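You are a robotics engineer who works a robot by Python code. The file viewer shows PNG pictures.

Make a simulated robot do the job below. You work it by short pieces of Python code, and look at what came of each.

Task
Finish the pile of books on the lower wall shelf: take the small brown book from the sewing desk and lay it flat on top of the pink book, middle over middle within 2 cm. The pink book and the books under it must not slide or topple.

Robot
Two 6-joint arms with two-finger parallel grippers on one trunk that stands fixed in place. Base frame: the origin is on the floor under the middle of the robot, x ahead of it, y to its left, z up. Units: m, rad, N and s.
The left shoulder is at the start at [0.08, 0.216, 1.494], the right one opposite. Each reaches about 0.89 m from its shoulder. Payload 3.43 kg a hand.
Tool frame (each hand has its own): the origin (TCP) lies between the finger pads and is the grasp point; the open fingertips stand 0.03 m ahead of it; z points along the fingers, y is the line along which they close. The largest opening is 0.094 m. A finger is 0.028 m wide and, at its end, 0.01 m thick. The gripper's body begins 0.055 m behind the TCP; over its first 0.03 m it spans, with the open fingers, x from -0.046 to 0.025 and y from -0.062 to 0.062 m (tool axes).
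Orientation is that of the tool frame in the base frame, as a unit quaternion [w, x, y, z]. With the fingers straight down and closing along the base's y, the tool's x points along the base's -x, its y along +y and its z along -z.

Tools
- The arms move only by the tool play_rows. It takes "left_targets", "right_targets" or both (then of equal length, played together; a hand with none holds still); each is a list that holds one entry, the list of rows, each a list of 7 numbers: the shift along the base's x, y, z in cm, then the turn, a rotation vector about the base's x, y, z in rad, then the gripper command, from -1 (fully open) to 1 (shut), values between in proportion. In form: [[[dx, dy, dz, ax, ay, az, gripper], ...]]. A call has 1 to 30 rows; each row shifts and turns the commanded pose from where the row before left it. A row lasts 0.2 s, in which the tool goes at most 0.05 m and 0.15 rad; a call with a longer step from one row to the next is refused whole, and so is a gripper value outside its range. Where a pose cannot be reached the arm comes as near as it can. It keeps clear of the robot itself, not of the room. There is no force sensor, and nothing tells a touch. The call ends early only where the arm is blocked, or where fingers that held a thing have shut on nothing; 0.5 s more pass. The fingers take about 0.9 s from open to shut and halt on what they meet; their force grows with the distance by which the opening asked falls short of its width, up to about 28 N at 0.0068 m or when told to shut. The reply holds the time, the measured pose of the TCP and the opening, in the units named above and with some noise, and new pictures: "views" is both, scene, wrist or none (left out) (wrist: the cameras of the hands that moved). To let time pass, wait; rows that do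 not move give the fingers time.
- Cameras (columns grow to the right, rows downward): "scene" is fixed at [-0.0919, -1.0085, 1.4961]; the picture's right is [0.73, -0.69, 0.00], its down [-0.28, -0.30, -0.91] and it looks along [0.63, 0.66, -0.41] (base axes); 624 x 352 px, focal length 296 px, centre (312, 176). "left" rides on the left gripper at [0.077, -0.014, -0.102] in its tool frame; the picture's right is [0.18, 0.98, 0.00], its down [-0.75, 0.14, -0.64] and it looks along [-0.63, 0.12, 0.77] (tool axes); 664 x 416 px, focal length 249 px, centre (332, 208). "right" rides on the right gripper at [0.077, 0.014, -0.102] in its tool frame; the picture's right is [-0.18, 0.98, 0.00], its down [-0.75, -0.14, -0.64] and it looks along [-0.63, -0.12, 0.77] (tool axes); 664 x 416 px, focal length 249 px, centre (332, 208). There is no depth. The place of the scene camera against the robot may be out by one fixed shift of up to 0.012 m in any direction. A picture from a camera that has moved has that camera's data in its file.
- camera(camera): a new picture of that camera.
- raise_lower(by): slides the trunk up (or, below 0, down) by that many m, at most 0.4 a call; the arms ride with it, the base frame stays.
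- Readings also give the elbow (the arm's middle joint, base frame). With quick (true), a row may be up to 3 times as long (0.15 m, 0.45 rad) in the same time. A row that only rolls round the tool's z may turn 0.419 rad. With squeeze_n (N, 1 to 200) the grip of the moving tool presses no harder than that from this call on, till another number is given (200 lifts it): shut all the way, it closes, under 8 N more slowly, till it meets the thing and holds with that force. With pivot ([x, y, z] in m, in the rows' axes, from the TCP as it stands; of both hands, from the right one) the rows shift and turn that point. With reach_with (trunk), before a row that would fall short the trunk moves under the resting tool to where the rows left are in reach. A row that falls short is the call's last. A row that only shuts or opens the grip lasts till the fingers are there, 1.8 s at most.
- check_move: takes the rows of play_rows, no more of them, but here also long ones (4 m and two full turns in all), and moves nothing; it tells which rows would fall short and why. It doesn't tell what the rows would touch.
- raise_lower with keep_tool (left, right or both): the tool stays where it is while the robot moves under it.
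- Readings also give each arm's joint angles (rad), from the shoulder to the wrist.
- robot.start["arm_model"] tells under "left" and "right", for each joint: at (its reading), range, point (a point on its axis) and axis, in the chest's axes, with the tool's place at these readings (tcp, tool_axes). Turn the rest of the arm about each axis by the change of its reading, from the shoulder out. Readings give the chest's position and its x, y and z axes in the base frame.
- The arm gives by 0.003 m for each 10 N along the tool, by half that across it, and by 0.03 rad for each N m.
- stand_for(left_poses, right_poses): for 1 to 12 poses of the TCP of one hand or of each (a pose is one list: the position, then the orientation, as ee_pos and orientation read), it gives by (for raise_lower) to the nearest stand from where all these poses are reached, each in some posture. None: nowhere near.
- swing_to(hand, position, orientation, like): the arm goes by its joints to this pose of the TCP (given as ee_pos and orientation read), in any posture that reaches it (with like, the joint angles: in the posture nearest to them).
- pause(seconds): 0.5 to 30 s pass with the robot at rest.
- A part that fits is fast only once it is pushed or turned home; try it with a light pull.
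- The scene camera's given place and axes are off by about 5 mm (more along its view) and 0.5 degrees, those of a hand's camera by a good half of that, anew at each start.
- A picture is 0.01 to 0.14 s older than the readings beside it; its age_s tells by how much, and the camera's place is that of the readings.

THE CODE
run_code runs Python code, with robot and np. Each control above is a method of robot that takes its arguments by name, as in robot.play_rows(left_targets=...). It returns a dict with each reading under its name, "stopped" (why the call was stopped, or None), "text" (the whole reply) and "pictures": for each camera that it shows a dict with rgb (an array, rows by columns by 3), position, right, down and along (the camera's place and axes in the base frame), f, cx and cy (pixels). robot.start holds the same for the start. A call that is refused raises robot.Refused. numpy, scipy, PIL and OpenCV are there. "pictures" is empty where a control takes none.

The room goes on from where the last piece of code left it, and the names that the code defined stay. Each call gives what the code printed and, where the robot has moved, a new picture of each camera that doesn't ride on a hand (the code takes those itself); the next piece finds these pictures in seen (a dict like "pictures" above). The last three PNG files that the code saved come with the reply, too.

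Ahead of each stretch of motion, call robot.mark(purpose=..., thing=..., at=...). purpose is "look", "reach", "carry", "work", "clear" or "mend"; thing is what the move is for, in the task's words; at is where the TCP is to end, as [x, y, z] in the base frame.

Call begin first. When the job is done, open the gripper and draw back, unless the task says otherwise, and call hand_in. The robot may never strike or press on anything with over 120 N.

Request:
begin()

```text
The code runs in /workdir/runs/start0.
clock: 0.0
left_ee_pos: [0.6825, 0.2157, 1.1707]
left_orientation: [0.0, 0.001, 1.0, 0.001]
left_gripper_width: 0.0939
left_joint angles: [0.0, 0.848, 0.0, 1.136, -0.002, -1.984, -0.002]
left_elbow: [0.3758, 0.215, 1.2808]
right_ee_pos: [0.3033, -0.794, 1.1626]
right_orientation: [0.0, 0.0, 1.0, -0.001]
right_gripper_width: 0.094
right_joint angles: [1.203, 0.904, 0.0, 0.998, 0.0, -1.902, -1.203]
right_elbow: [0.1888, -0.5011, 1.2993]
trunk travel left (down, up): [-0.825, 0.015]
chest position: [0.0011, 0.0007, 1.4941]
chest axes: [[1.0, 0.0, -0.0003], [0.0, 1.0, 0.0001], [0.0003, -0.0001, 1.0]]
at 0 s; pictures: scene
```

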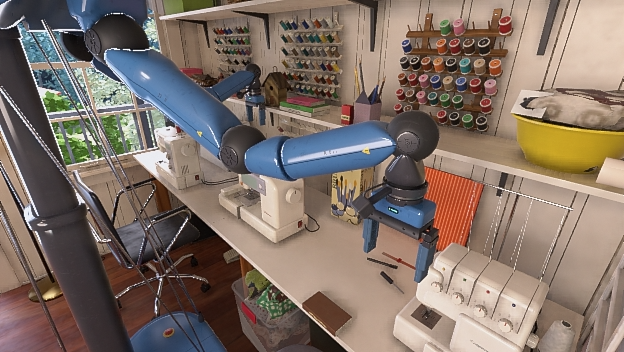

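```python
from PIL import Image
import json
print(robot.start.keys())
print(robot.start['text'])
print(robot.start['arm_model'])
P={}
for c in ['scene','left','right']:
    r=robot.camera(camera=c)
    p=r['pictures'][c]; P[c]=p
    print(c,{k:v for k,v in p.items() if k!='rgb'})
    im=Image.fromarray(p['rgb']); im=im.resize((im.width*2,im.height*2),Image.LANCZOS); im.save(c+'0.png')
```

```text
dict_keys(['stopped', 'text', 'clock', 'left_ee_pos', 'left_orientation', 'left_gripper_width', 'left_joint angles', 'left_elbow', 'right_ee_pos', 'right_orientation', 'right_gripper_width', 'right_joint angles', 'right_elbow', 'trunk travel left (down, up)', 'chest position', 'chest axes', 'pictures', 'arm_model'])
clock: 0.0
left_ee_pos: [0.6825, 0.2157, 1.1707]
left_orientation: [0.0, 0.001, 1.0, 0.001]
left_gripper_width: 0.0939
left_joint angles: [0.0, 0.848, 0.0, 1.136, -0.002, -1.984, -0.002]
left_elbow: [0.3758, 0.215, 1.2808]
right_ee_pos: [0.3033, -0.794, 1.1626]
right_orientation: [0.0, 0.0, 1.0, -0.001]
right_gripper_width: 0.094
right_joint angles: [1.203, 0.904, 0.0, 0.998, 0.0, -1.902, -1.203]
right_elbow: [0.1888, -0.5011, 1.2993]
trunk travel left (down, up): [-0.825, 0.015]
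chest position: [0.0011, 0.0007, 1.4941]
chest axes: [[1.0, 0.0, -0.0003], [0.0, 1.0, 0.0001], [0.0003, -0.0001, 1.0]]
{'left': {'at': [0.0, 0.84875, 0.0, 1.13603, -0.00105, -1.98479, -0.00244], 'range': [[-1.8675, 1.8675], [-1.15192, 2.16421], [0.0, 0.0], [0.03491, 2.56563], [-2.86234, 2.86234], [-2.00713, 2.00713], [-3.00197, 3.00197]], 'point': [[0.0796, 0.2159, 0.1021], [0.0796, 0.2158, 0.0002], [0.1612, 0.2158, -0.0716], [0.3761, 0.2158, -0.2115], [0.4841, 0.2158, -0.2044], [0.6817, 0.2158, -0.1175], [0.6818, 0.2159, -0.1875]], 'axis': [[-0.0003, 0.0001, 1.0], [0.0, -1.0, 0.0001], [0.0, 0.0, 0.0], [0.0, -1.0, 0.0001], [-0.9154, -0.0001, -0.4026], [0.0004, -1.0, -0.0008], [-0.0004, -0.0008, 1.0]], 'slides': [False, False, False, False, False, False, False], 'tcp': [0.6818, 0.216, -0.3225], 'tool_axes': [[-1.0, 0.0021, -0.0004], [0.0021, 1.0, 0.0008], [0.0004, 0.0008, -1.0]]}, 'right': {'at': [1.20253, 0.90373, 0.0, 0.9985, 0.0, -1.90223, -1.20218], 'range': [[-1.8675, 1.8675], [-1.15192, 2.16421], [0.0, 0.0], [0.03491, 2.56563], [-2.86234, 2.86234], [-2.00713, 2.00713], [-3.00197, 3.00197]], 'point': [[0.0796, -0.2154, 0.1021], [0.0796, -0.2154, 0.0003], [0.1104, -0.2951, -0.067], [0.1904, -0.5025, -0.1948], [0.2294, -0.6034, -0.1967], [0.3028, -0.7938, -0.1264], [0.3029, -0.7939, -0.1964]], 'axis': [[0.0003, -0.0001, -1.0], [-0.9329, -0.36, -0.0002], [0.0, 0.0, 0.0], [-0.9329, -0.36, -0.0002], [0.3403, -0.8821, 0.3257], [-0.9329, -0.36, -0.0003], [0.0004, -0.0002, -1.0]], 'slides': [False, False, False, False, False, False, False], 'tcp': [0.3029, -0.7939, -0.3314], 'tool_axes': [[-1.0, 0.0004, -0.0004], [0.0004, 1.0, -0.0002], [0.0004, -0.0002, -1.0]]}}
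scene {'position': array([-0.0919, -1.0085,  1.4961]), 'right': array([ 0.7273, -0.6863,  0.    ]), 'down': array([-0.2807, -0.2975, -0.9125]), 'along': array([ 0.6263,  0.6637, -0.409 ]), 'f': 296.0, 'cx': 312.0, 'cy': 176.0, 'age_s': 0.077}
left {'position': array([0.6051, 0.2026, 1.2725]), 'right': array([-0.1818,  0.9834,  0.0017]), 'down': array([0.7552, 0.1385, 0.6407]), 'along': array([ 0.6299,  0.1177, -0.7678]), 'f': 249.0, 'cx': 332.0, 'cy': 208.0, 'age_s': 0.026}
right {'position': array([ 0.2262, -0.7775,  1.2633]), 'right': array([0.185 , 0.9827, 0.0012]), 'down': array([ 0.7525, -0.1424,  0.643 ]), 'along': array([ 0.6321, -0.118 , -0.7659]), 'f': 249.0, 'cx': 332.0, 'cy': 208.0, 'age_s': 0.054}
at 0 s; pictures: scene0.png, left0.png, right0.png
```

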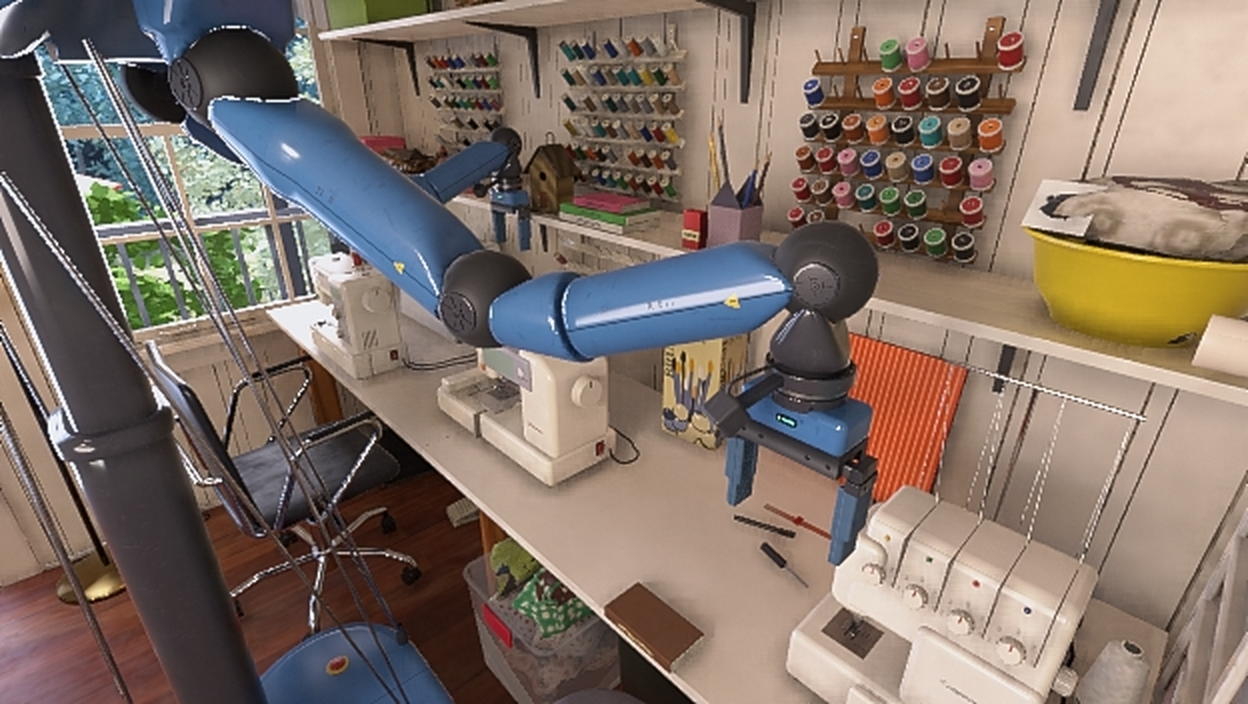

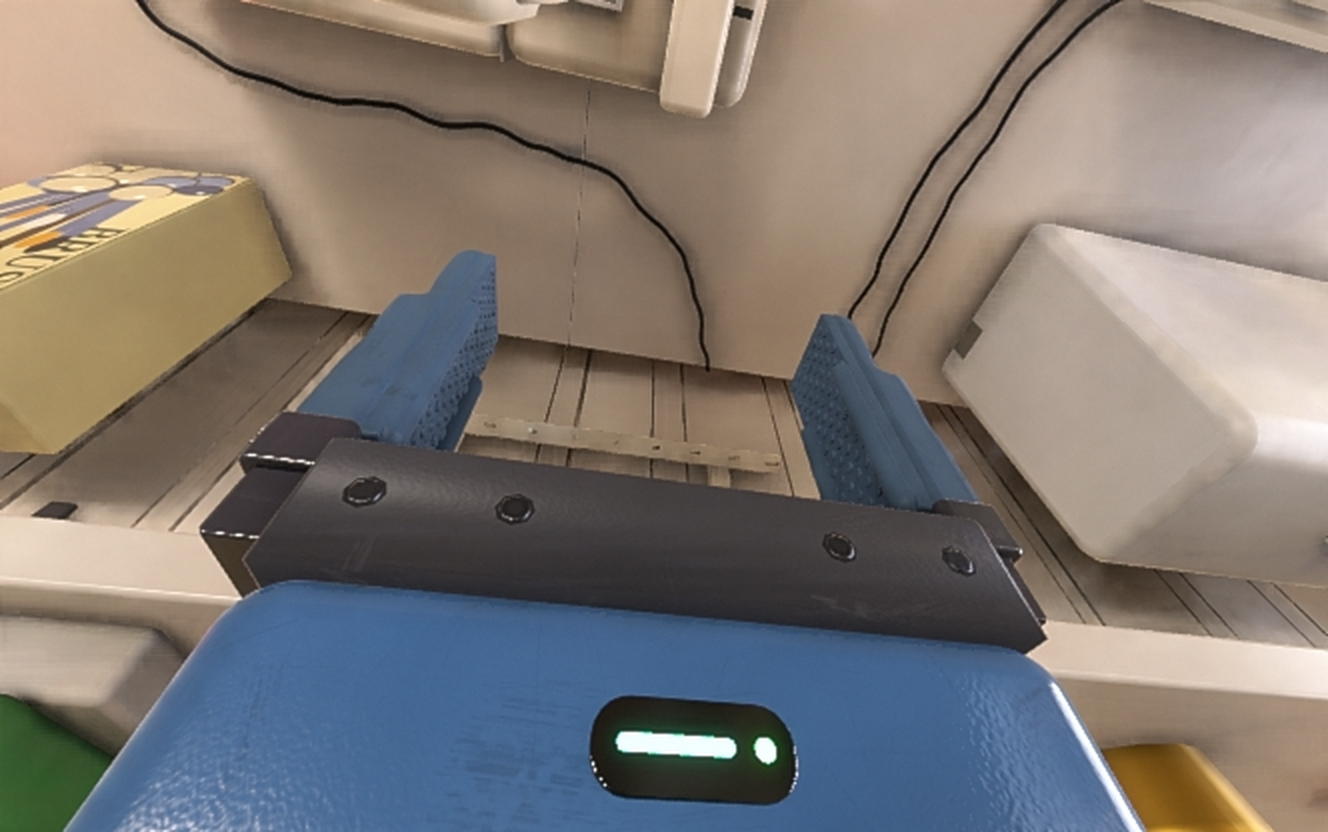

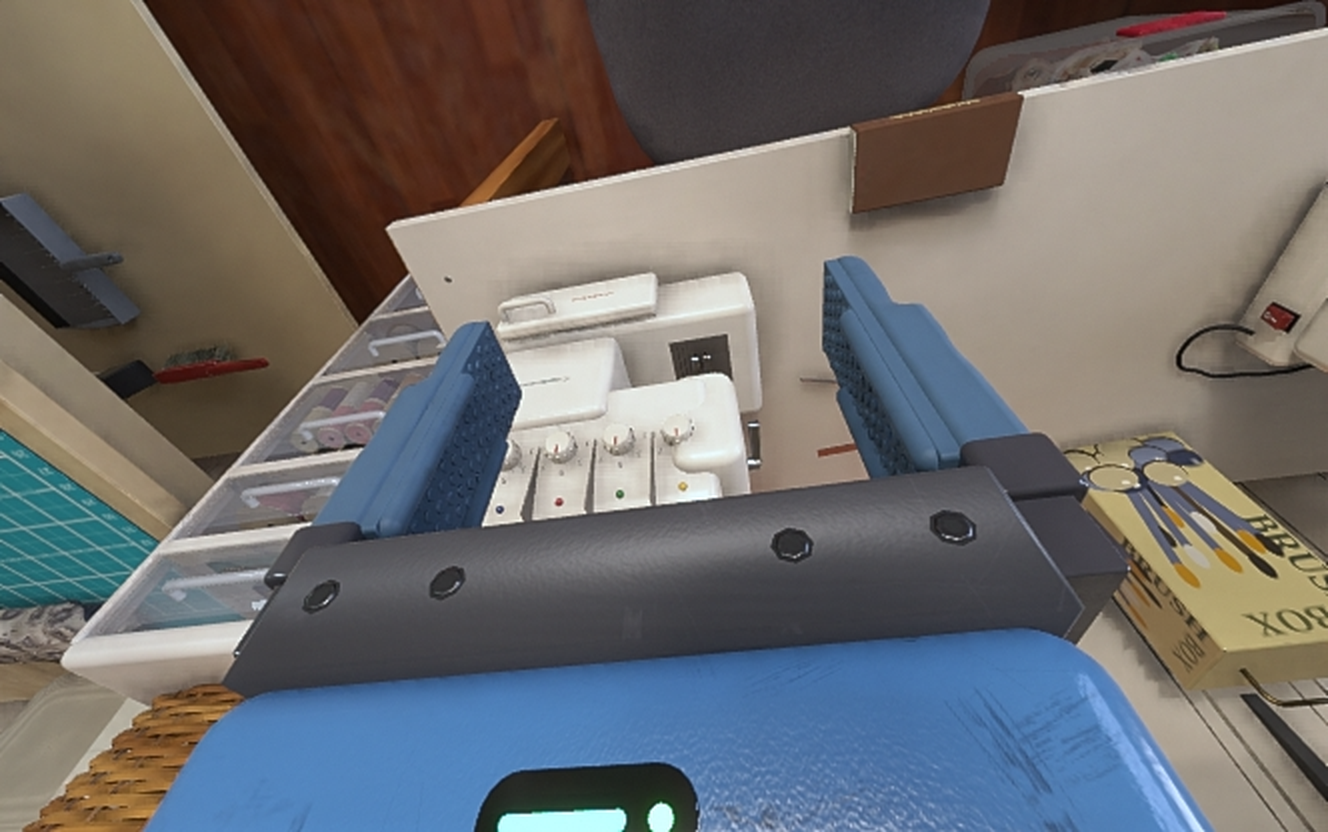

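```python
from PIL import ImageDraw
def crop(p,box,s,name,step=10):
    x0,y0,x1,y1=box
    im=Image.fromarray(p['rgb']).crop(box).resize(((x1-x0)*s,(y1-y0)*s),Image.BICUBIC)
    d=ImageDraw.Draw(im)
    for x in range((x0//step+1)*step,x1,step):
        d.line([((x-x0)*s,0),((x-x0)*s,8)],fill=(0,255,255)); d.text(((x-x0)*s+2,8),str(x),fill=(0,255,255))
    for y in range((y0//step+1)*step,y1,step):
        d.line([(0,(y-y0)*s),(8,(y-y0)*s)],fill=(0,255,255)); d.text((10,(y-y0)*s-4),str(y),fill=(0,255,255))
    im.save(name)
crop(P['scene'],(285,275,375,350),12,'a.png')
crop(P['right'],(410,30,530,120),10,'b.png')
crop(P['scene'],(255,70,365,135),12,'c.png')
```

```text
at 0 s; pictures: a.png, b.png, c.png
```

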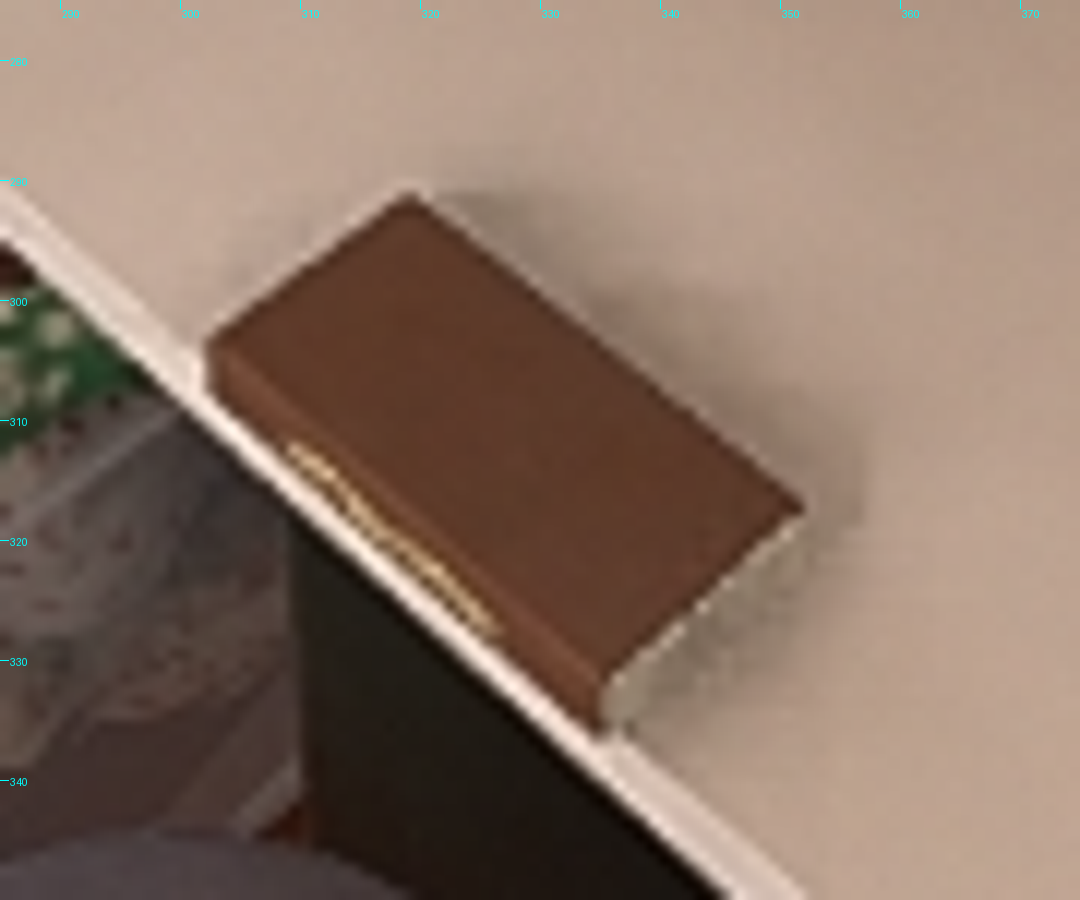

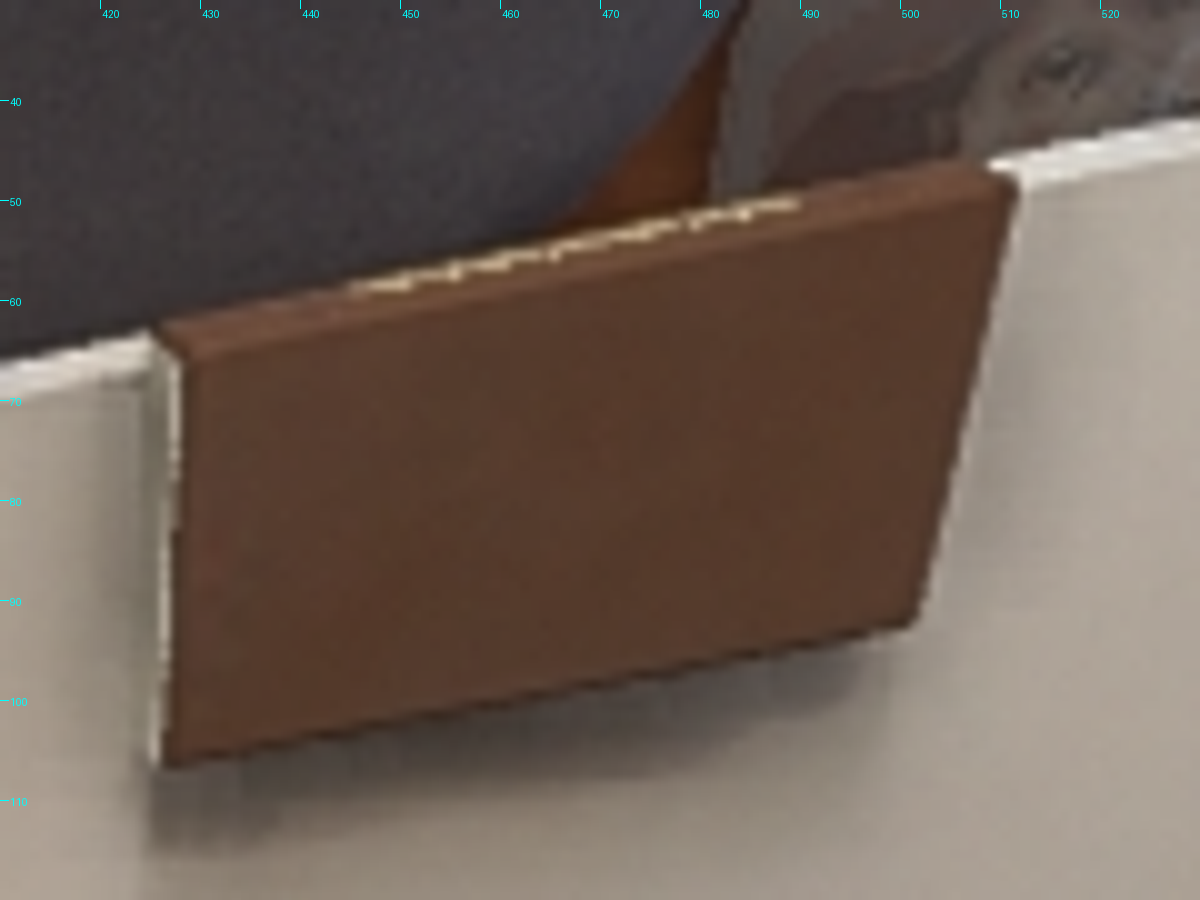

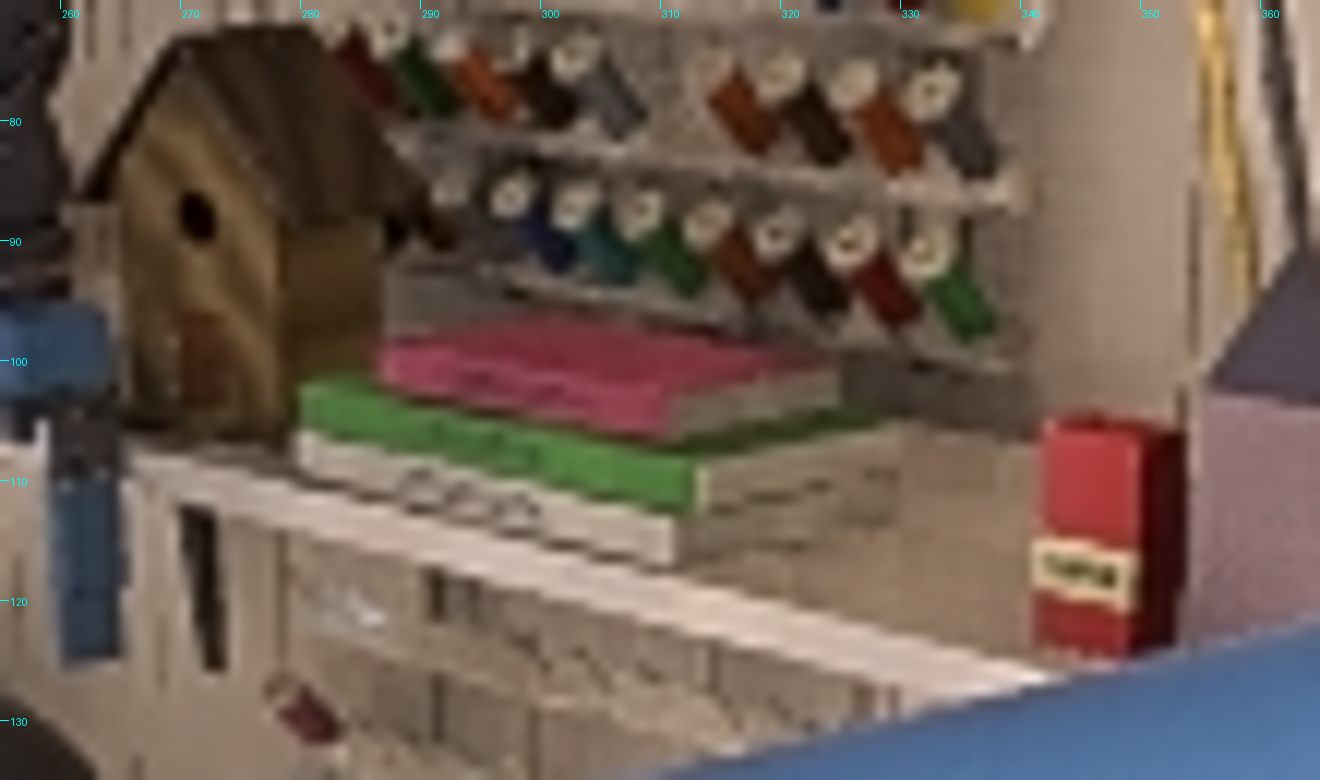

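```python
def ray(p,u,v):
    d=p['along']+p['right']*(u-p['cx'])/p['f']+p['down']*(v-p['cy'])/p['f']
    return np.array(p['position']),d/np.linalg.norm(d)
def tri(*obs):
    A=np.zeros((3,3));b=np.zeros(3);R=[]
    for p,u,v in obs:
        o,d=ray(p,u,v);M=np.eye(3)-np.outer(d,d);A+=M;b+=M@o;R.append((o,M))
    x=np.linalg.solve(A,b)
    return x,[float(np.linalg.norm(M@(x-o))) for o,M in R]
def onz(p,u,v,z):
    o,d=ray(p,u,v);return o+d*(z-o[2])/d[2]
def onx(p,u,v,x):
    o,d=ray(p,u,v);return o+d*(x-o[0])/d[0]
def proj(p,X):
    d=np.array(X)-p['position'];z=d@p['along']
    return np.array([p['cx']+p['f']*(d@p['right'])/z,p['cy']+p['f']*(d@p['down'])/z])
np.set_printoptions(precision=4,suppress=True)
S=P['scene'];Rr=P['right'];L=P['left']
c={'A':((302.1,303.75),(511.8,48.2)),'B':((319.2,290.8),(501.5,92.7)),'C':((352.2,317.25),(426.2,107)),'D':((335.25,332.1),(428.3,66.2)),'Db':((335,336.7),(425,62.2)),'Ab':((302.3,307.5),(507.5,45.5))}
for k,(a,b) in c.items(): print(k,tri((S,*a),(Rr,*b)))
crop(L,(0,230,140,416),6,'a.png')
crop(S,(120,90,420,352),4,'b.png',20)
```

```text
A (array([ 0.3472, -0.4927,  0.7627]), [0.004998499219497509, 0.0049984992194974836])
B (array([ 0.4172, -0.4966,  0.7699]), [0.005097781481515716, 0.0050977814815156884])
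C (array([ 0.4267, -0.6264,  0.7516]), [0.004981260400402273, 0.004981260400402318])
D (array([ 0.3517, -0.6275,  0.7554]), [0.004472178389654524, 0.004472178389654631])
Db (array([ 0.3468, -0.6309,  0.7446]), [0.004929601395021662, 0.004929601395021555])
Ab (array([ 0.3444, -0.4958,  0.7521]), [0.0057443447816882855, 0.005744344781688327])
at 0 s; pictures: a.png, b.png
```

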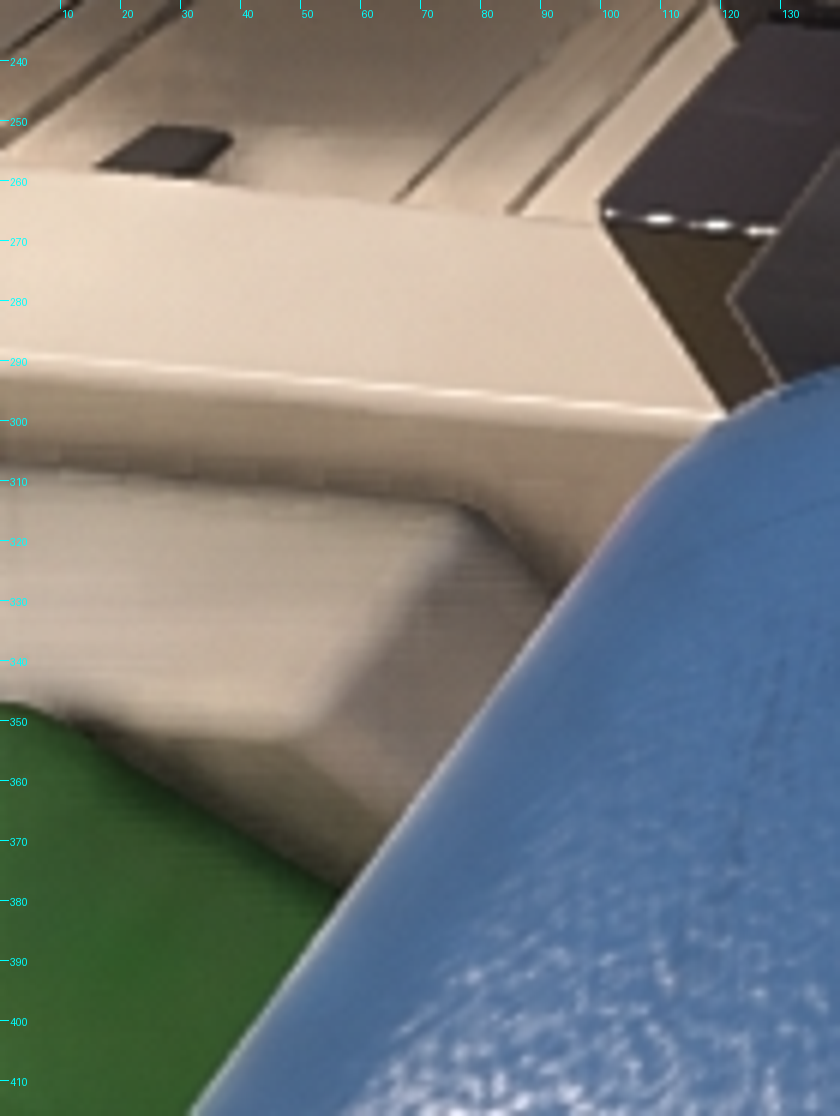

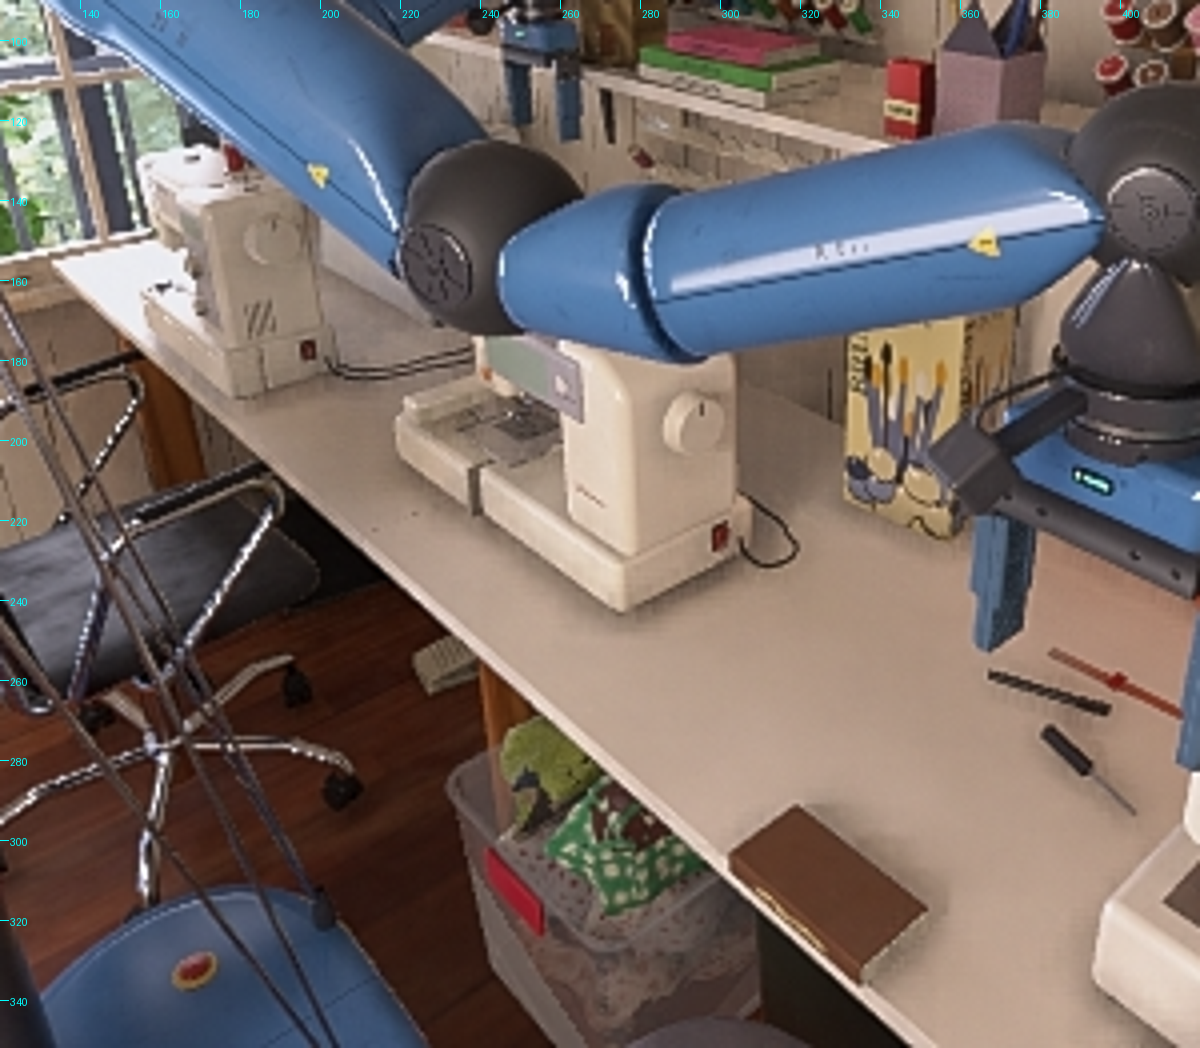

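```python
print('white bottom',tri((S,279.8,109.2),(L,79,314)))
print('white top',tri((S,279.8,105.5),(L,50,353)))
for x in [0.76,0.78,0.80]:
    print(x,'shelf edge top', onx(L,0,290,x),onx(L,100,298,x),onx(L,650,347,x), 'bottom',onx(L,0,257,x),onx(L,650,324,x))
    print('   scene',onx(S,267,107.7,x),onx(S,343,126.3,x),onx(S,437,148.5,x),onx(S,620,191,x))
crop(S,(355,195,450,295),10,'a.png')
crop(S,(235,55,285,135),12,'b.png')
crop(S,(140,0,440,140),4,'c.png',20)
```

```text
white bottom (array([0.7473, 0.1003, 1.2137]), [0.0031054460256858, 0.0031054460256859304])
white top (array([0.7486, 0.1002, 1.2308]), [0.002801074962856195, 0.0028010749628565946])
0.76 shelf edge top [0.76   0.044  1.1952] [0.76   0.0945 1.1948] [0.76   0.4769 1.1954] bottom [0.76   0.0256 1.1748] [0.76   0.4998 1.176 ]
   scene [0.76   0.2194 1.2049] [ 0.76   -0.2791  1.2054] [ 0.76   -0.652   1.2082] [ 0.76   -1.0493  1.2128]
0.78 shelf edge top [0.78   0.0235 1.1853] [0.78   0.0805 1.1848] [0.78   0.5123 1.1854] bottom [0.78   0.0028 1.1622] [0.78   0.5382 1.1635]
   scene [0.78   0.2482 1.198 ] [ 0.78   -0.262   1.1986] [ 0.78   -0.6436  1.2015] [ 0.78   -1.0502  1.2061]
0.8 shelf edge top [0.8    0.003  1.1753] [0.8    0.0665 1.1747] [0.8    0.5478 1.1754] bottom [ 0.8    -0.02    1.1496] [0.8    0.5766 1.151 ]
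   scene [0.8    0.277  1.1912] [ 0.8    -0.2449  1.1918] [ 0.8    -0.6353  1.1947] [ 0.8    -1.0512  1.1995]
at 0 s; pictures: a.png, b.png, c.png
```

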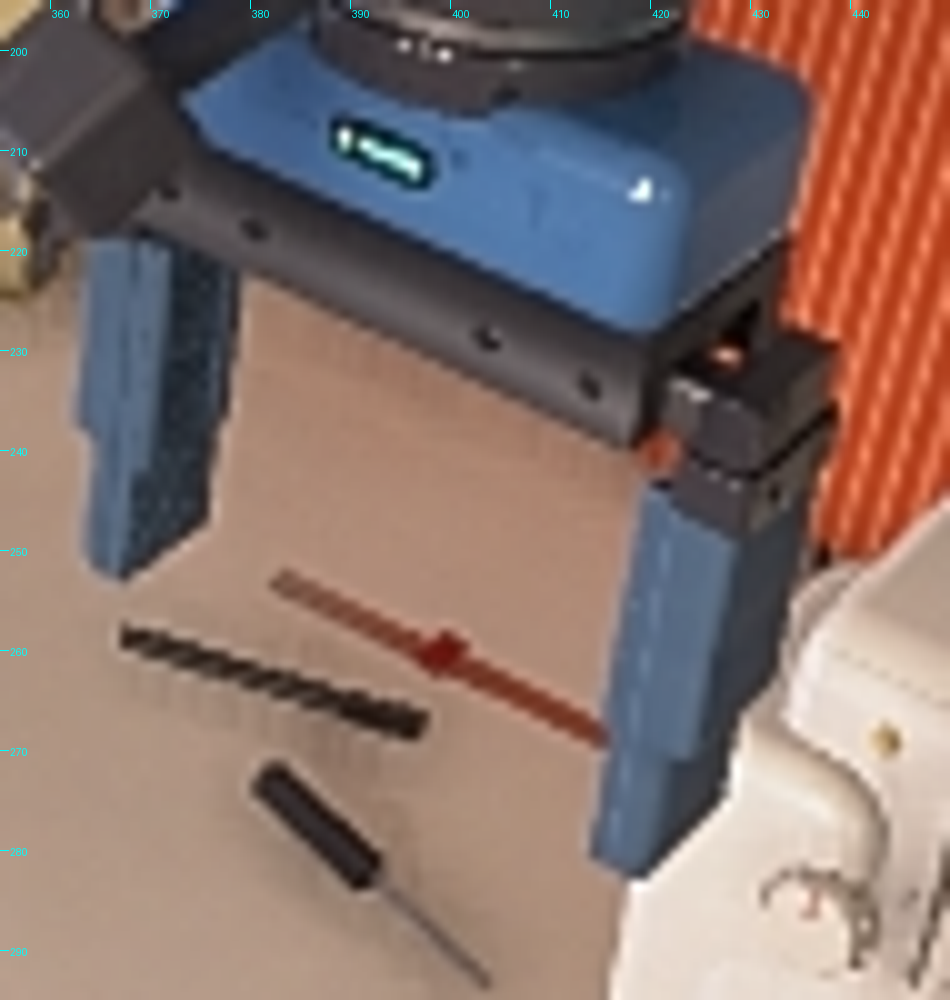

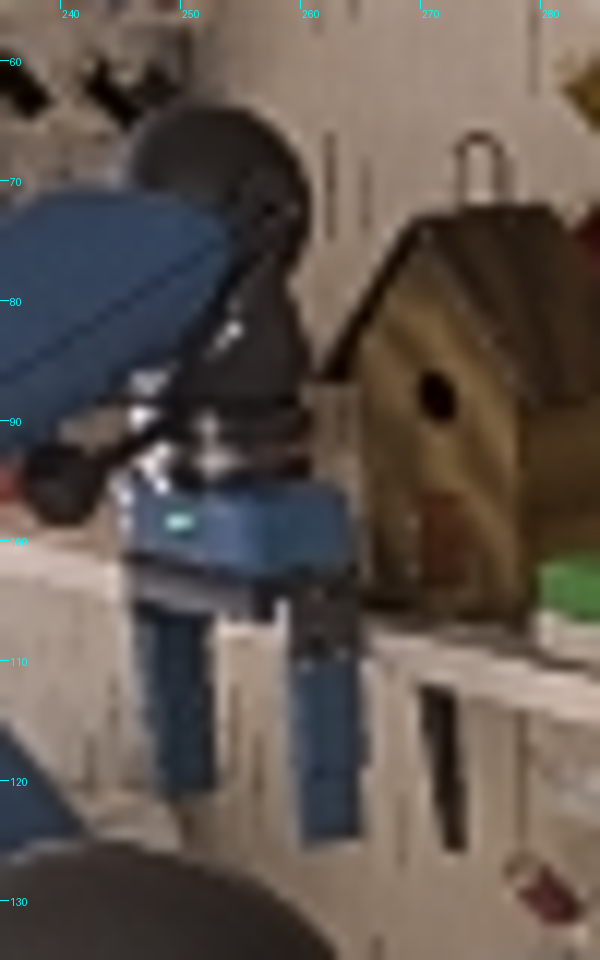

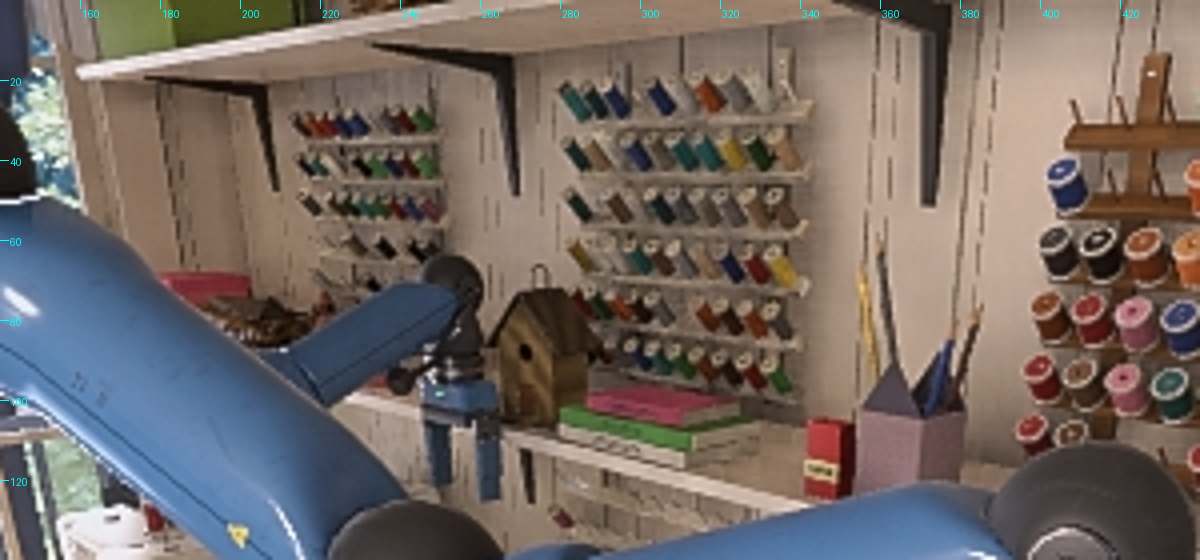

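```python
from scipy.optimize import least_squares
from scipy.spatial.transform import Rotation as Rot
def adj(p,d):
    Rm=Rot.from_rotvec(d[3:6]).as_matrix()
    q=dict(p);q['position']=p['position']+d[:3]
    for k in ['right','down','along']: q[k]=Rm@p[k]
    return q
tr=np.array([0.3033,-0.794,1.1326]);tl=np.array([0.6825,0.2157,1.1407])
known=[(tr+[-.014,.047,0],(367.2,253.2)),(tr+[.014,.047,0],(376,247)),(tr+[-.014,.057,0],(363.5,251)),(tr+[-.014,-.057,0],(419,283.2)),(tr+[-.014,-.047,0],(414,280.7)),(tr+[.014,-.057,0],(427.5,275.5)),
 (tl+[0,-.052,0],(262.6,125.2)),(tl+[0,.052,0],(250.5,121.2))]
for X,uv in known: print(proj(S,X),uv)
def bookpts(b):
    cx,cy,zt,w,l,t,a=b
    ex=np.array([np.cos(a),np.sin(a),0]);ey=np.array([-np.sin(a),np.cos(a),0]);C=np.array([cx,cy,zt])
    o={'A':C-ex*w/2+ey*l/2,'B':C+ex*w/2+ey*l/2,'C':C+ex*w/2-ey*l/2,'D':C-ex*w/2-ey*l/2}
    for k in 'ABCD': o[k+'b']=o[k]-[0,0,t]
    return o
def res(x):
    s=adj(S,x[:6]);r=adj(Rr,x[6:12]);l=adj(L,x[12:18]);B=bookpts(x[18:25]);W=x[25:28];wt=x[28]
    o=list(x[:3]/0.008)+list(x[3:6]/0.007)+list(x[6:9]/0.0025)+list(x[9:12]/0.004)+list(x[12:15]/0.0025)+list(x[15:18]/0.004)
    for X,uv in known:o+=list((proj(s,X)-uv)/0.8)
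    for k,(a,b) in c.items():o+=list((proj(s,B[k])-a)/0.5)+list((proj(r,B[k])-b)/0.5)
    o+=list((proj(s,W)-(279.8,109.2))/0.5)+list((proj(l,W)-(79,314))/2)
    o+=list((proj(s,W+[0,0,wt])-(279.8,105.5))/0.5)+list((proj(l,W+[0,0,wt])-(50,353))/2)
    # shelf edge is level
    a=onx(s,267,107.7,0.735)[2];b=onx(s,620,191,0.735)[2]
    o.append((a-b)/0.004)
    return np.array(o)
x0=np.r_[np.zeros(18),.385,-.56,.76,.075,.135,.018,0,.747,.1,1.21,.018]
sol=least_squares(res,x0);x=sol.x
cov=np.linalg.inv(sol.jac.T@sol.jac)
print(sol.cost,x[:6],x[6:12],x[12:18]);print(x[18:25],np.sqrt(np.diag(cov))[18:25]);print(x[25:])
S2=adj(S,x[:6]);dS=x[:6].copy();book=x[18:25].copy()
zs=x[27]
for n,uv in dict(whiteR=(311,117.3),whiteRback=(329.5,113)).items(): print(n,onz(S2,*uv,zs))
for z in [1.26,1.265,1.27,1.275]:
    print(z,[onz(S2,*uv,z) for uv in [(286.8,98.7),(311,103),(325,100.5),(301,96.3)]])
```

```text
[363.5936 253.5094] (367.2, 253.2)
[372.4492 247.1385] (376, 247)
[359.4113 251.0517] (363.5, 251)
[413.7781 283.0009] (419, 283.2)
[408.3489 279.8103] (414, 280.7)
[422.1062 274.7517] (427.5, 275.5)
[261.2934 125.1796] (262.6, 125.2)
[249.3621 121.355 ] (250.5, 121.2)
11.954070969435293 [ 0.0024  0.0069 -0.0062  0.0046  0.0021  0.002 ] [-0.0008 -0.0005 -0.0016 -0.0022  0.0001 -0.0005] [ 0.0006 -0.      0.0017 -0.0003 -0.0008  0.0001]
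[ 0.3807 -0.5596  0.7643  0.0731  0.138   0.017   0.0034] [0.005  0.0054 0.0091 0.0015 0.0026 0.0013 0.0051]
[0.7433 0.1035 1.2146 0.0169]
whiteR [ 0.7354 -0.1159  1.2146]
whiteRback [ 0.8497 -0.1118  1.2146]
1.26 [array([0.7785, 0.0933, 1.26  ]), array([ 0.7835, -0.0649,  1.26  ]), array([ 0.8695, -0.0641,  1.26  ]), array([0.8703, 0.0987, 1.26  ])]
1.265 [array([0.7596, 0.0695, 1.265 ]), array([ 0.7645, -0.0853,  1.265 ]), array([ 0.8486, -0.0845,  1.265 ]), array([0.8494, 0.0747, 1.265 ])]
1.27 [array([0.7407, 0.0457, 1.27  ]), array([ 0.7455, -0.1056,  1.27  ]), array([ 0.8278, -0.1049,  1.27  ]), array([0.8285, 0.0508, 1.27  ])]
1.275 [array([0.7219, 0.0219, 1.275 ]), array([ 0.7265, -0.126 ,  1.275 ]), array([ 0.8069, -0.1252,  1.275 ]), array([0.8077, 0.0269, 1.275 ])]
at 0 s; pictures: none, as the robot has not moved
```

```python
print('shelf back',onz(S2,341,106.7,zs),onz(S2,500,139,zs))
print('shelf front',onz(S2,267,107.7,zs),onz(S2,343,126.3,zs),onz(L,100,298,zs))
print('desk back',onz(L,280,172,0.747),onz(L,370,187,0.747))
print('red box',onz(S2,341.3,123.7,zs),onz(S2,349,125,zs),onz(S2,353,123.5,zs),onx(S2,349.5,105.5,onz(S2,349,125,zs)[0]))
for xx in (0.76,0.80,0.84): print('cup',onx(S2,355.5,102,xx),onx(S2,355,66,xx),onx(S2,360,57,xx))
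print('birdhouse',onz(S2,278,107,zs),onz(S2,266,105.5,zs))
print('sewing m',onz(S2,275.5,243,.747),onz(S2,307,226,.747),onz(S2,219,203,.747), onx(S2,285,176,0.5))
print('overlock',onz(S2,394,335,.747),onz(Rr,373,136,.80))
print('desk edge',onz(S2,285,290,.747),onz(S2,352,349.5,.747),onz(Rr,411,70,.747),onz(Rr,529,46,.747))
for xx in (0.86,0.88,0.90): print('spool',onx(S2,332,91,xx),onx(S2,292,86,xx))
AM=robot.start['arm_model']
def fk(q,side='right',chest=np.array([0.0011,0.0007,1.4941])):
    m=AM[side];Rm=np.eye(3);t=np.zeros(3);pts=[]
    for i in range(7):
        a=np.array(m['axis'][i]);p=np.array(m['point'][i]);pts.append(Rm@p+t+chest)
        if np.linalg.norm(a)<.5: continue
        Ri=Rot.from_rotvec(a/np.linalg.norm(a)*(q[i]-m['at'][i])).as_matrix()
        t=t+Rm@(p-Ri@p);Rm=Rm@Ri
    return Rm@np.array(m['tcp'])+t+chest,Rm@np.array(m['tool_axes']).T,pts
def ik(p,Rm,q0,side='right'):
    idx=[0,1,3,4,5,6];rg=np.array(AM[side]['range'])[idx]
    def f(z):
        q=np.zeros(7);q[idx]=z;a,b,_=fk(q,side)
        return np.r_[a-p,0.2*Rot.from_matrix(b@Rm.T).as_rotvec()]
    s=least_squares(f,np.clip(np.array(q0)[idx],rg[:,0]+1e-4,rg[:,1]-1e-4),bounds=(rg[:,0],rg[:,1]))
    q=np.zeros(7);q[idx]=s.x;return q,np.linalg.norm(s.fun)
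Rdown=np.diag([-1.,1,-1])
def ori(az,th):  # fingers lean toward azimuth az by th (deg); camera on the underside
    return Rot.from_euler('z',az,degrees=True).as_matrix()@Rot.from_euler('y',-th,degrees=True).as_matrix()@Rdown
def q2R(q): return Rot.from_quat([q[1],q[2],q[3],q[0]]).as_matrix()
def R2q(Rm): x,y,z,w=Rot.from_matrix(Rm).as_quat(); return [float(w),float(x),float(y),float(z)]
def mkrows(poses,g):
    rows=[]
    for (p0,R0),(p1,R1) in zip(poses[:-1],poses[1:]):
        rows.append([float(v) for v in np.r_[(p1-p0)*100,Rot.from_matrix(R1@R0.T).as_rotvec(),g]])
    return rows
def ease(n,a=0.25):
    t=(np.arange(n)+.5)/n;v=np.minimum(1,np.minimum(t,1-t)/a);return np.r_[0,np.cumsum(v)/v.sum()]
def line(p0,R0,p1,R1,n):
    rv=Rot.from_matrix(R1@R0.T).as_rotvec()
    return [(p0+(p1-p0)*s,Rot.from_rotvec(rv*s).as_matrix()@R0) for s in ease(n)]
def cur(r): return np.array(r['right_ee_pos']),q2R(r['right_orientation'])
st=robot.start
p0,R0=cur(st);TH=45
Rg=ori(-90,TH);pg=np.array([0.381,-0.54,0.781]);pre=pg+[0,0.03,0.085]
path=line(p0,R0,pre,Rg,16)
q=st['right_joint angles']
for p,Rm in path+[(pg,Rg)]:
    q,e=ik(p,Rm,q);print(p,q,round(e,4),fk(q)[2][3])
print(robot.check_move(right_targets=[mkrows(path+[(pg,Rg)],-1)])['text'])
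for az in (55,60,65,70,75):
    d=np.array([np.cos(np.radians(az)),np.sin(np.radians(az)),0])
    pp=np.array([.805,-.005,1.299])-0.02*d
    print(az,ik(pp,ori(az,TH),[0,1.2,0,.8,0,-1.3,0]),robot.stand_for(right_poses=[list(map(float,pp))+R2q(ori(az,TH))])['text'])
```

```text
shelf back [ 0.9917 -0.0523  1.2146] [ 0.9539 -0.7518  1.2146]
shelf front [0.7237 0.1777 1.2146] [ 0.7197 -0.3041  1.2146] [0.7206 0.122  1.2146]
desk back [0.9462 0.1369 0.747 ] [0.9495 0.3664 0.747 ]
red box [ 0.7442 -0.2741  1.2146] [ 0.75   -0.3071  1.2146] [ 0.7782 -0.3029  1.2146] [ 0.75   -0.3051  1.286 ]
cup [ 0.76   -0.3237  1.2995] [ 0.76   -0.313   1.4201] [ 0.76   -0.3325  1.4493]
cup [ 0.8    -0.2918  1.2906] [ 0.8    -0.2806  1.4168] [ 0.8    -0.301   1.4474]
cup [ 0.84   -0.2599  1.2816] [ 0.84   -0.2482  1.4135] [ 0.84   -0.2695  1.4455]
birdhouse [0.7714 0.1547 1.2146] [0.7524 0.2267 1.2146]
sewing m [ 0.4802 -0.1722  0.747 ] [ 0.6569 -0.1696  0.747 ] [0.4716 0.2974 0.747 ] [ 0.5    -0.2306  1.0598]
overlock [ 0.4677 -0.7378  0.747 ] [ 0.4428 -0.7361  0.8   ]
desk edge [ 0.3502 -0.3982  0.747 ] [ 0.3494 -0.6849  0.747 ] [ 0.3522 -0.652   0.747 ] [ 0.3522 -0.4493  0.747 ]
spool [ 0.86   -0.1142  1.307 ] [0.86   0.1518 1.3041]
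spool [ 0.88   -0.0955  1.3031] [0.88   0.1761 1.3002]
spool [ 0.9    -0.0768  1.2993] [0.9    0.2004 1.2963]
[ 0.3033 -0.794   1.1626] [ 1.2037  0.9043  0.      0.997  -0.0011 -1.8998 -1.2041] 0.0 [ 0.1912 -0.502   1.2995]
[ 0.3041 -0.791   1.1595] [ 1.202   0.8861  0.      1.0232  0.0027 -1.8995 -1.1857] 0.0 [ 0.1904 -0.4985  1.2939]
[ 0.3065 -0.7822  1.1502] [ 1.1963  0.8332  0.      1.0967  0.013  -1.8948 -1.1302] 0.0 [ 0.188  -0.4876  1.2781]
[ 0.3106 -0.7674  1.1348] [ 1.1854  0.7498  0.      1.2049  0.0265 -1.8763 -1.0375] 0.0 [ 0.1838 -0.4688  1.2544]
[ 0.3163 -0.7467  1.1132] [ 1.1666  0.6399  0.      1.3327  0.0367 -1.8316 -0.9072] 0.0 [ 0.1776 -0.4411  1.2258]
[ 0.3227 -0.723   1.0885] [ 1.1392  0.5212  0.      1.4511  0.0352 -1.7584 -0.757 ] 0.0 [ 0.1697 -0.4079  1.1985]
[ 0.3292 -0.6993  1.0637] [ 1.1042  0.4087  0.      1.5431  0.0186 -1.6652 -0.6023] 0.0 [ 0.1609 -0.3738  1.1765]
[ 0.3357 -0.6757  1.039 ] [ 1.0603  0.3032  0.      1.6091 -0.0142 -1.5561 -0.4384] 0.0 [ 0.1509 -0.34    1.1595]
[ 0.3422 -0.652   1.0143] [ 1.0061  0.2068  0.      1.6489 -0.0655 -1.4361 -0.2586] 0.0 [ 0.14   -0.3082  1.1473]
[ 0.3486 -0.6283  0.9896] [ 0.9405  0.1226  0.      1.6615 -0.139  -1.313  -0.0546] 0.0 [ 0.1286 -0.2803  1.1392]
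[ 0.3551 -0.6047  0.9649] [ 0.863   0.0545  0.      1.6462 -0.239  -1.1977  0.1821] 0.0 [ 0.1177 -0.2579  1.1345]
[ 0.3616 -0.581   0.9402] [ 0.774   0.0062  0.      1.6025 -0.3674 -1.1037  0.4575] 0.0 [ 0.1089 -0.2422  1.1322]
[ 0.368  -0.5573  0.9154] [ 0.6754 -0.0192  0.      1.5296 -0.5187 -1.0447  0.7691] 0.0 [ 0.1042 -0.2336  1.1313]
[ 0.3737 -0.5366  0.8938] [ 0.584  -0.0208  0.      1.4411 -0.6565 -1.0282  1.0605] 0.0 [ 0.1054 -0.2311  1.1312]
[ 0.3778 -0.5218  0.8784] [ 0.5174 -0.0094  0.      1.3626 -0.7489 -1.0361  1.2715] 0.0 [ 0.11   -0.2314  1.1316]
[ 0.3802 -0.513   0.8691] [ 0.4776  0.0028  0.      1.3088 -0.7995 -1.0475  1.3971] 0.0 [ 0.1146 -0.2323  1.132 ]
[ 0.381 -0.51   0.866] [ 0.4644  0.0078  0.      1.2896 -0.8153 -1.0522  1.4387] 0.0 [ 0.1164 -0.2326  1.1322]
[ 0.381 -0.54   0.781] [ 0.5412  0.2448  0.      0.6576 -1.073  -0.7612  1.7929] 0.0 [ 0.1869 -0.2786  1.1517]
every row is in reach
55 (array([-0.118 ,  1.0376,  0.    ,  0.973 ,  0.5606, -1.4458, -0.748 ]), np.float64(2.541747059553697e-13)) by: 0.0
60 (array([-0.1038,  1.0828,  0.    ,  0.8784,  0.6141, -1.456 , -0.8533]), np.float64(3.122552220405632e-14)) by: 0.0
65 (array([-0.0918,  1.1396,  0.    ,  0.7591,  0.6617, -1.4613, -0.9659]), np.float64(1.0347584574998015e-09)) by: None
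70 (array([-0.0818,  1.2175,  0.    ,  0.5949,  0.7036, -1.4532, -1.0936]), np.float64(2.2445916130931227e-10)) by: None
75 (array([-0.074 ,  1.3948,  0.    ,  0.2178,  0.75  , -1.3634, -1.2992]), np.float64(0.0008825416600907367)) by: None
at 0 s; pictures: scene
```

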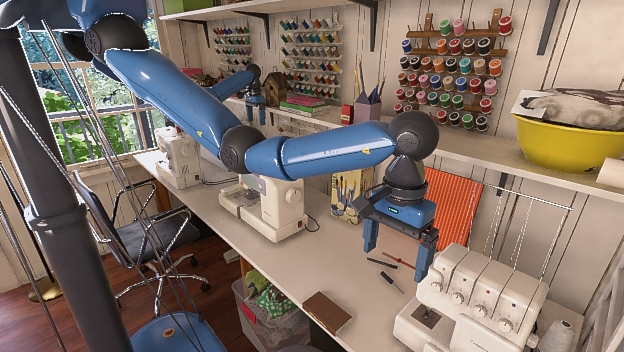

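```python
pre=np.array([0.381,-0.503,0.842])
path=line(p0,R0,pre,Rg,17)
rows=mkrows(path,-1)
print(np.max(np.linalg.norm(np.array(rows)[:,:3],axis=1)),np.max(np.linalg.norm(np.array(rows)[:,3:6],axis=1)))
robot.mark(purpose='reach',thing='small brown book',at=[0.381,-0.54,0.781])
r1=robot.play_rows(right_targets=[rows],views='both')
print(r1['text'])
W1=r1['pictures']['right']
def save(p,name,s=2):
    im=Image.fromarray(p['rgb']);im.resize((im.width*s,im.height*s),Image.LANCZOS).save(name)
save(W1,'a.png')
print({k:proj(W1,v) for k,v in bookpts(book).items()})
```

```text
3.4461378518556525 0.13451602199096588
clock: 3.9
left_ee_pos: [0.6828, 0.2157, 1.1702]
left_orientation: [0.0, 0.001, 1.0, 0.001]
left_gripper_width: 0.0939
left_joint angles: [0.0, 0.85, 0.0, 1.133, -0.002, -1.983, -0.002]
left_elbow: [0.3761, 0.2163, 1.285]
right_ee_pos: [0.3808, -0.5017, 0.8419]
right_orientation: [0.271, 0.652, 0.654, -0.272]
right_gripper_width: 0.094
right_joint angles: [0.44, 0.031, 0.0, 1.178, -0.86, -1.009, 1.532]
right_elbow: [0.126, -0.2336, 1.1308]
right joints allow a turn about the tool's z of: [1.396, -4.538]
trunk travel left (down, up): [-0.825, 0.015]
chest position: [0.0011, 0.0008, 1.4941]
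chest axes: [[1.0, 0.0, -0.0003], [0.0, 1.0, 0.0001], [0.0003, -0.0001, 1.0]]
{'A': array([242.3968,  61.226 ]), 'B': array([383.6251,  30.0017]), 'C': array([373.5422, 134.1916]), 'D': array([305.0134, 146.0326]), 'Ab': array([239.3287,  31.1021]), 'Bb': array([378.5568,  -1.8497]), 'Cb': array([371.2025, 118.486 ]), 'Db': array([303.146 , 130.7653])}
at 4 s; pictures: scene, a.png
```

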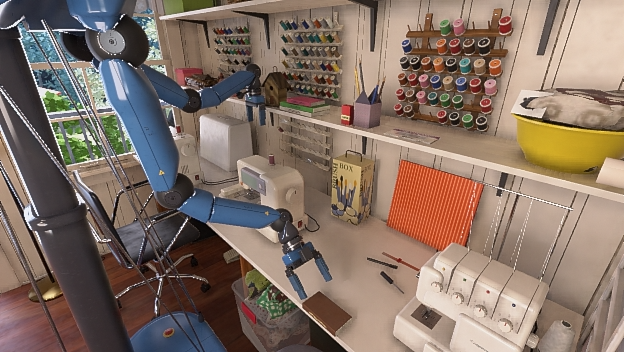

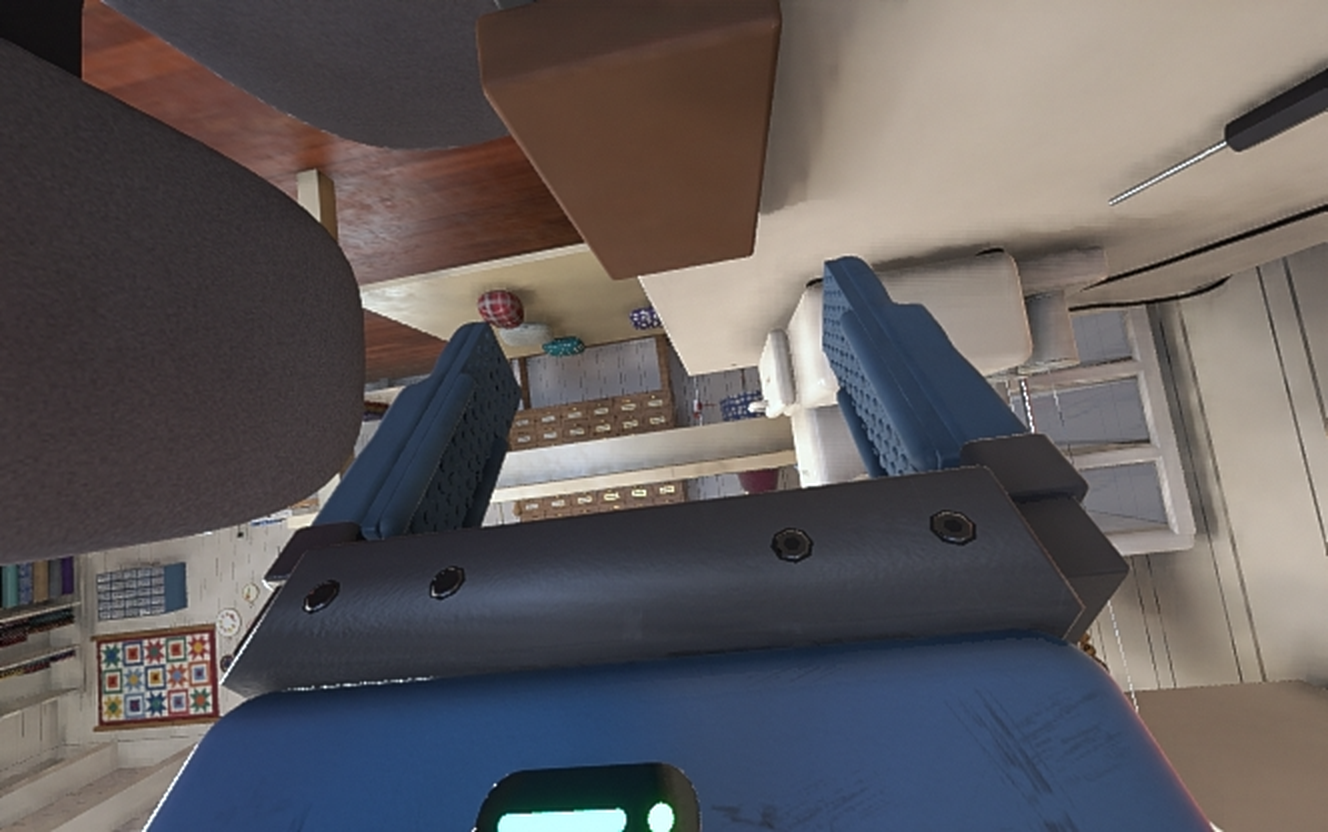

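```python
crop(W1,(225,0,405,150),7,'a.png')
crop(W1,(215,115,455,235),5,'b.png')
S1=r1['pictures']['scene']
crop(S1,(265,225,375,345),9,'c.png')
print({k:v for k,v in W1.items() if k!='rgb'})
```

```text
{'position': array([ 0.3943, -0.3739,  0.8577]), 'right': array([ 0.9838, -0.1261,  0.1279]), 'down': array([-0.138 , -0.0748,  0.9876]), 'along': array([-0.115 , -0.9892, -0.0911]), 'f': 249.0, 'cx': 332.0, 'cy': 208.0, 'age_s': 0.036}
at 4 s; pictures: a.png, b.png, c.png
```

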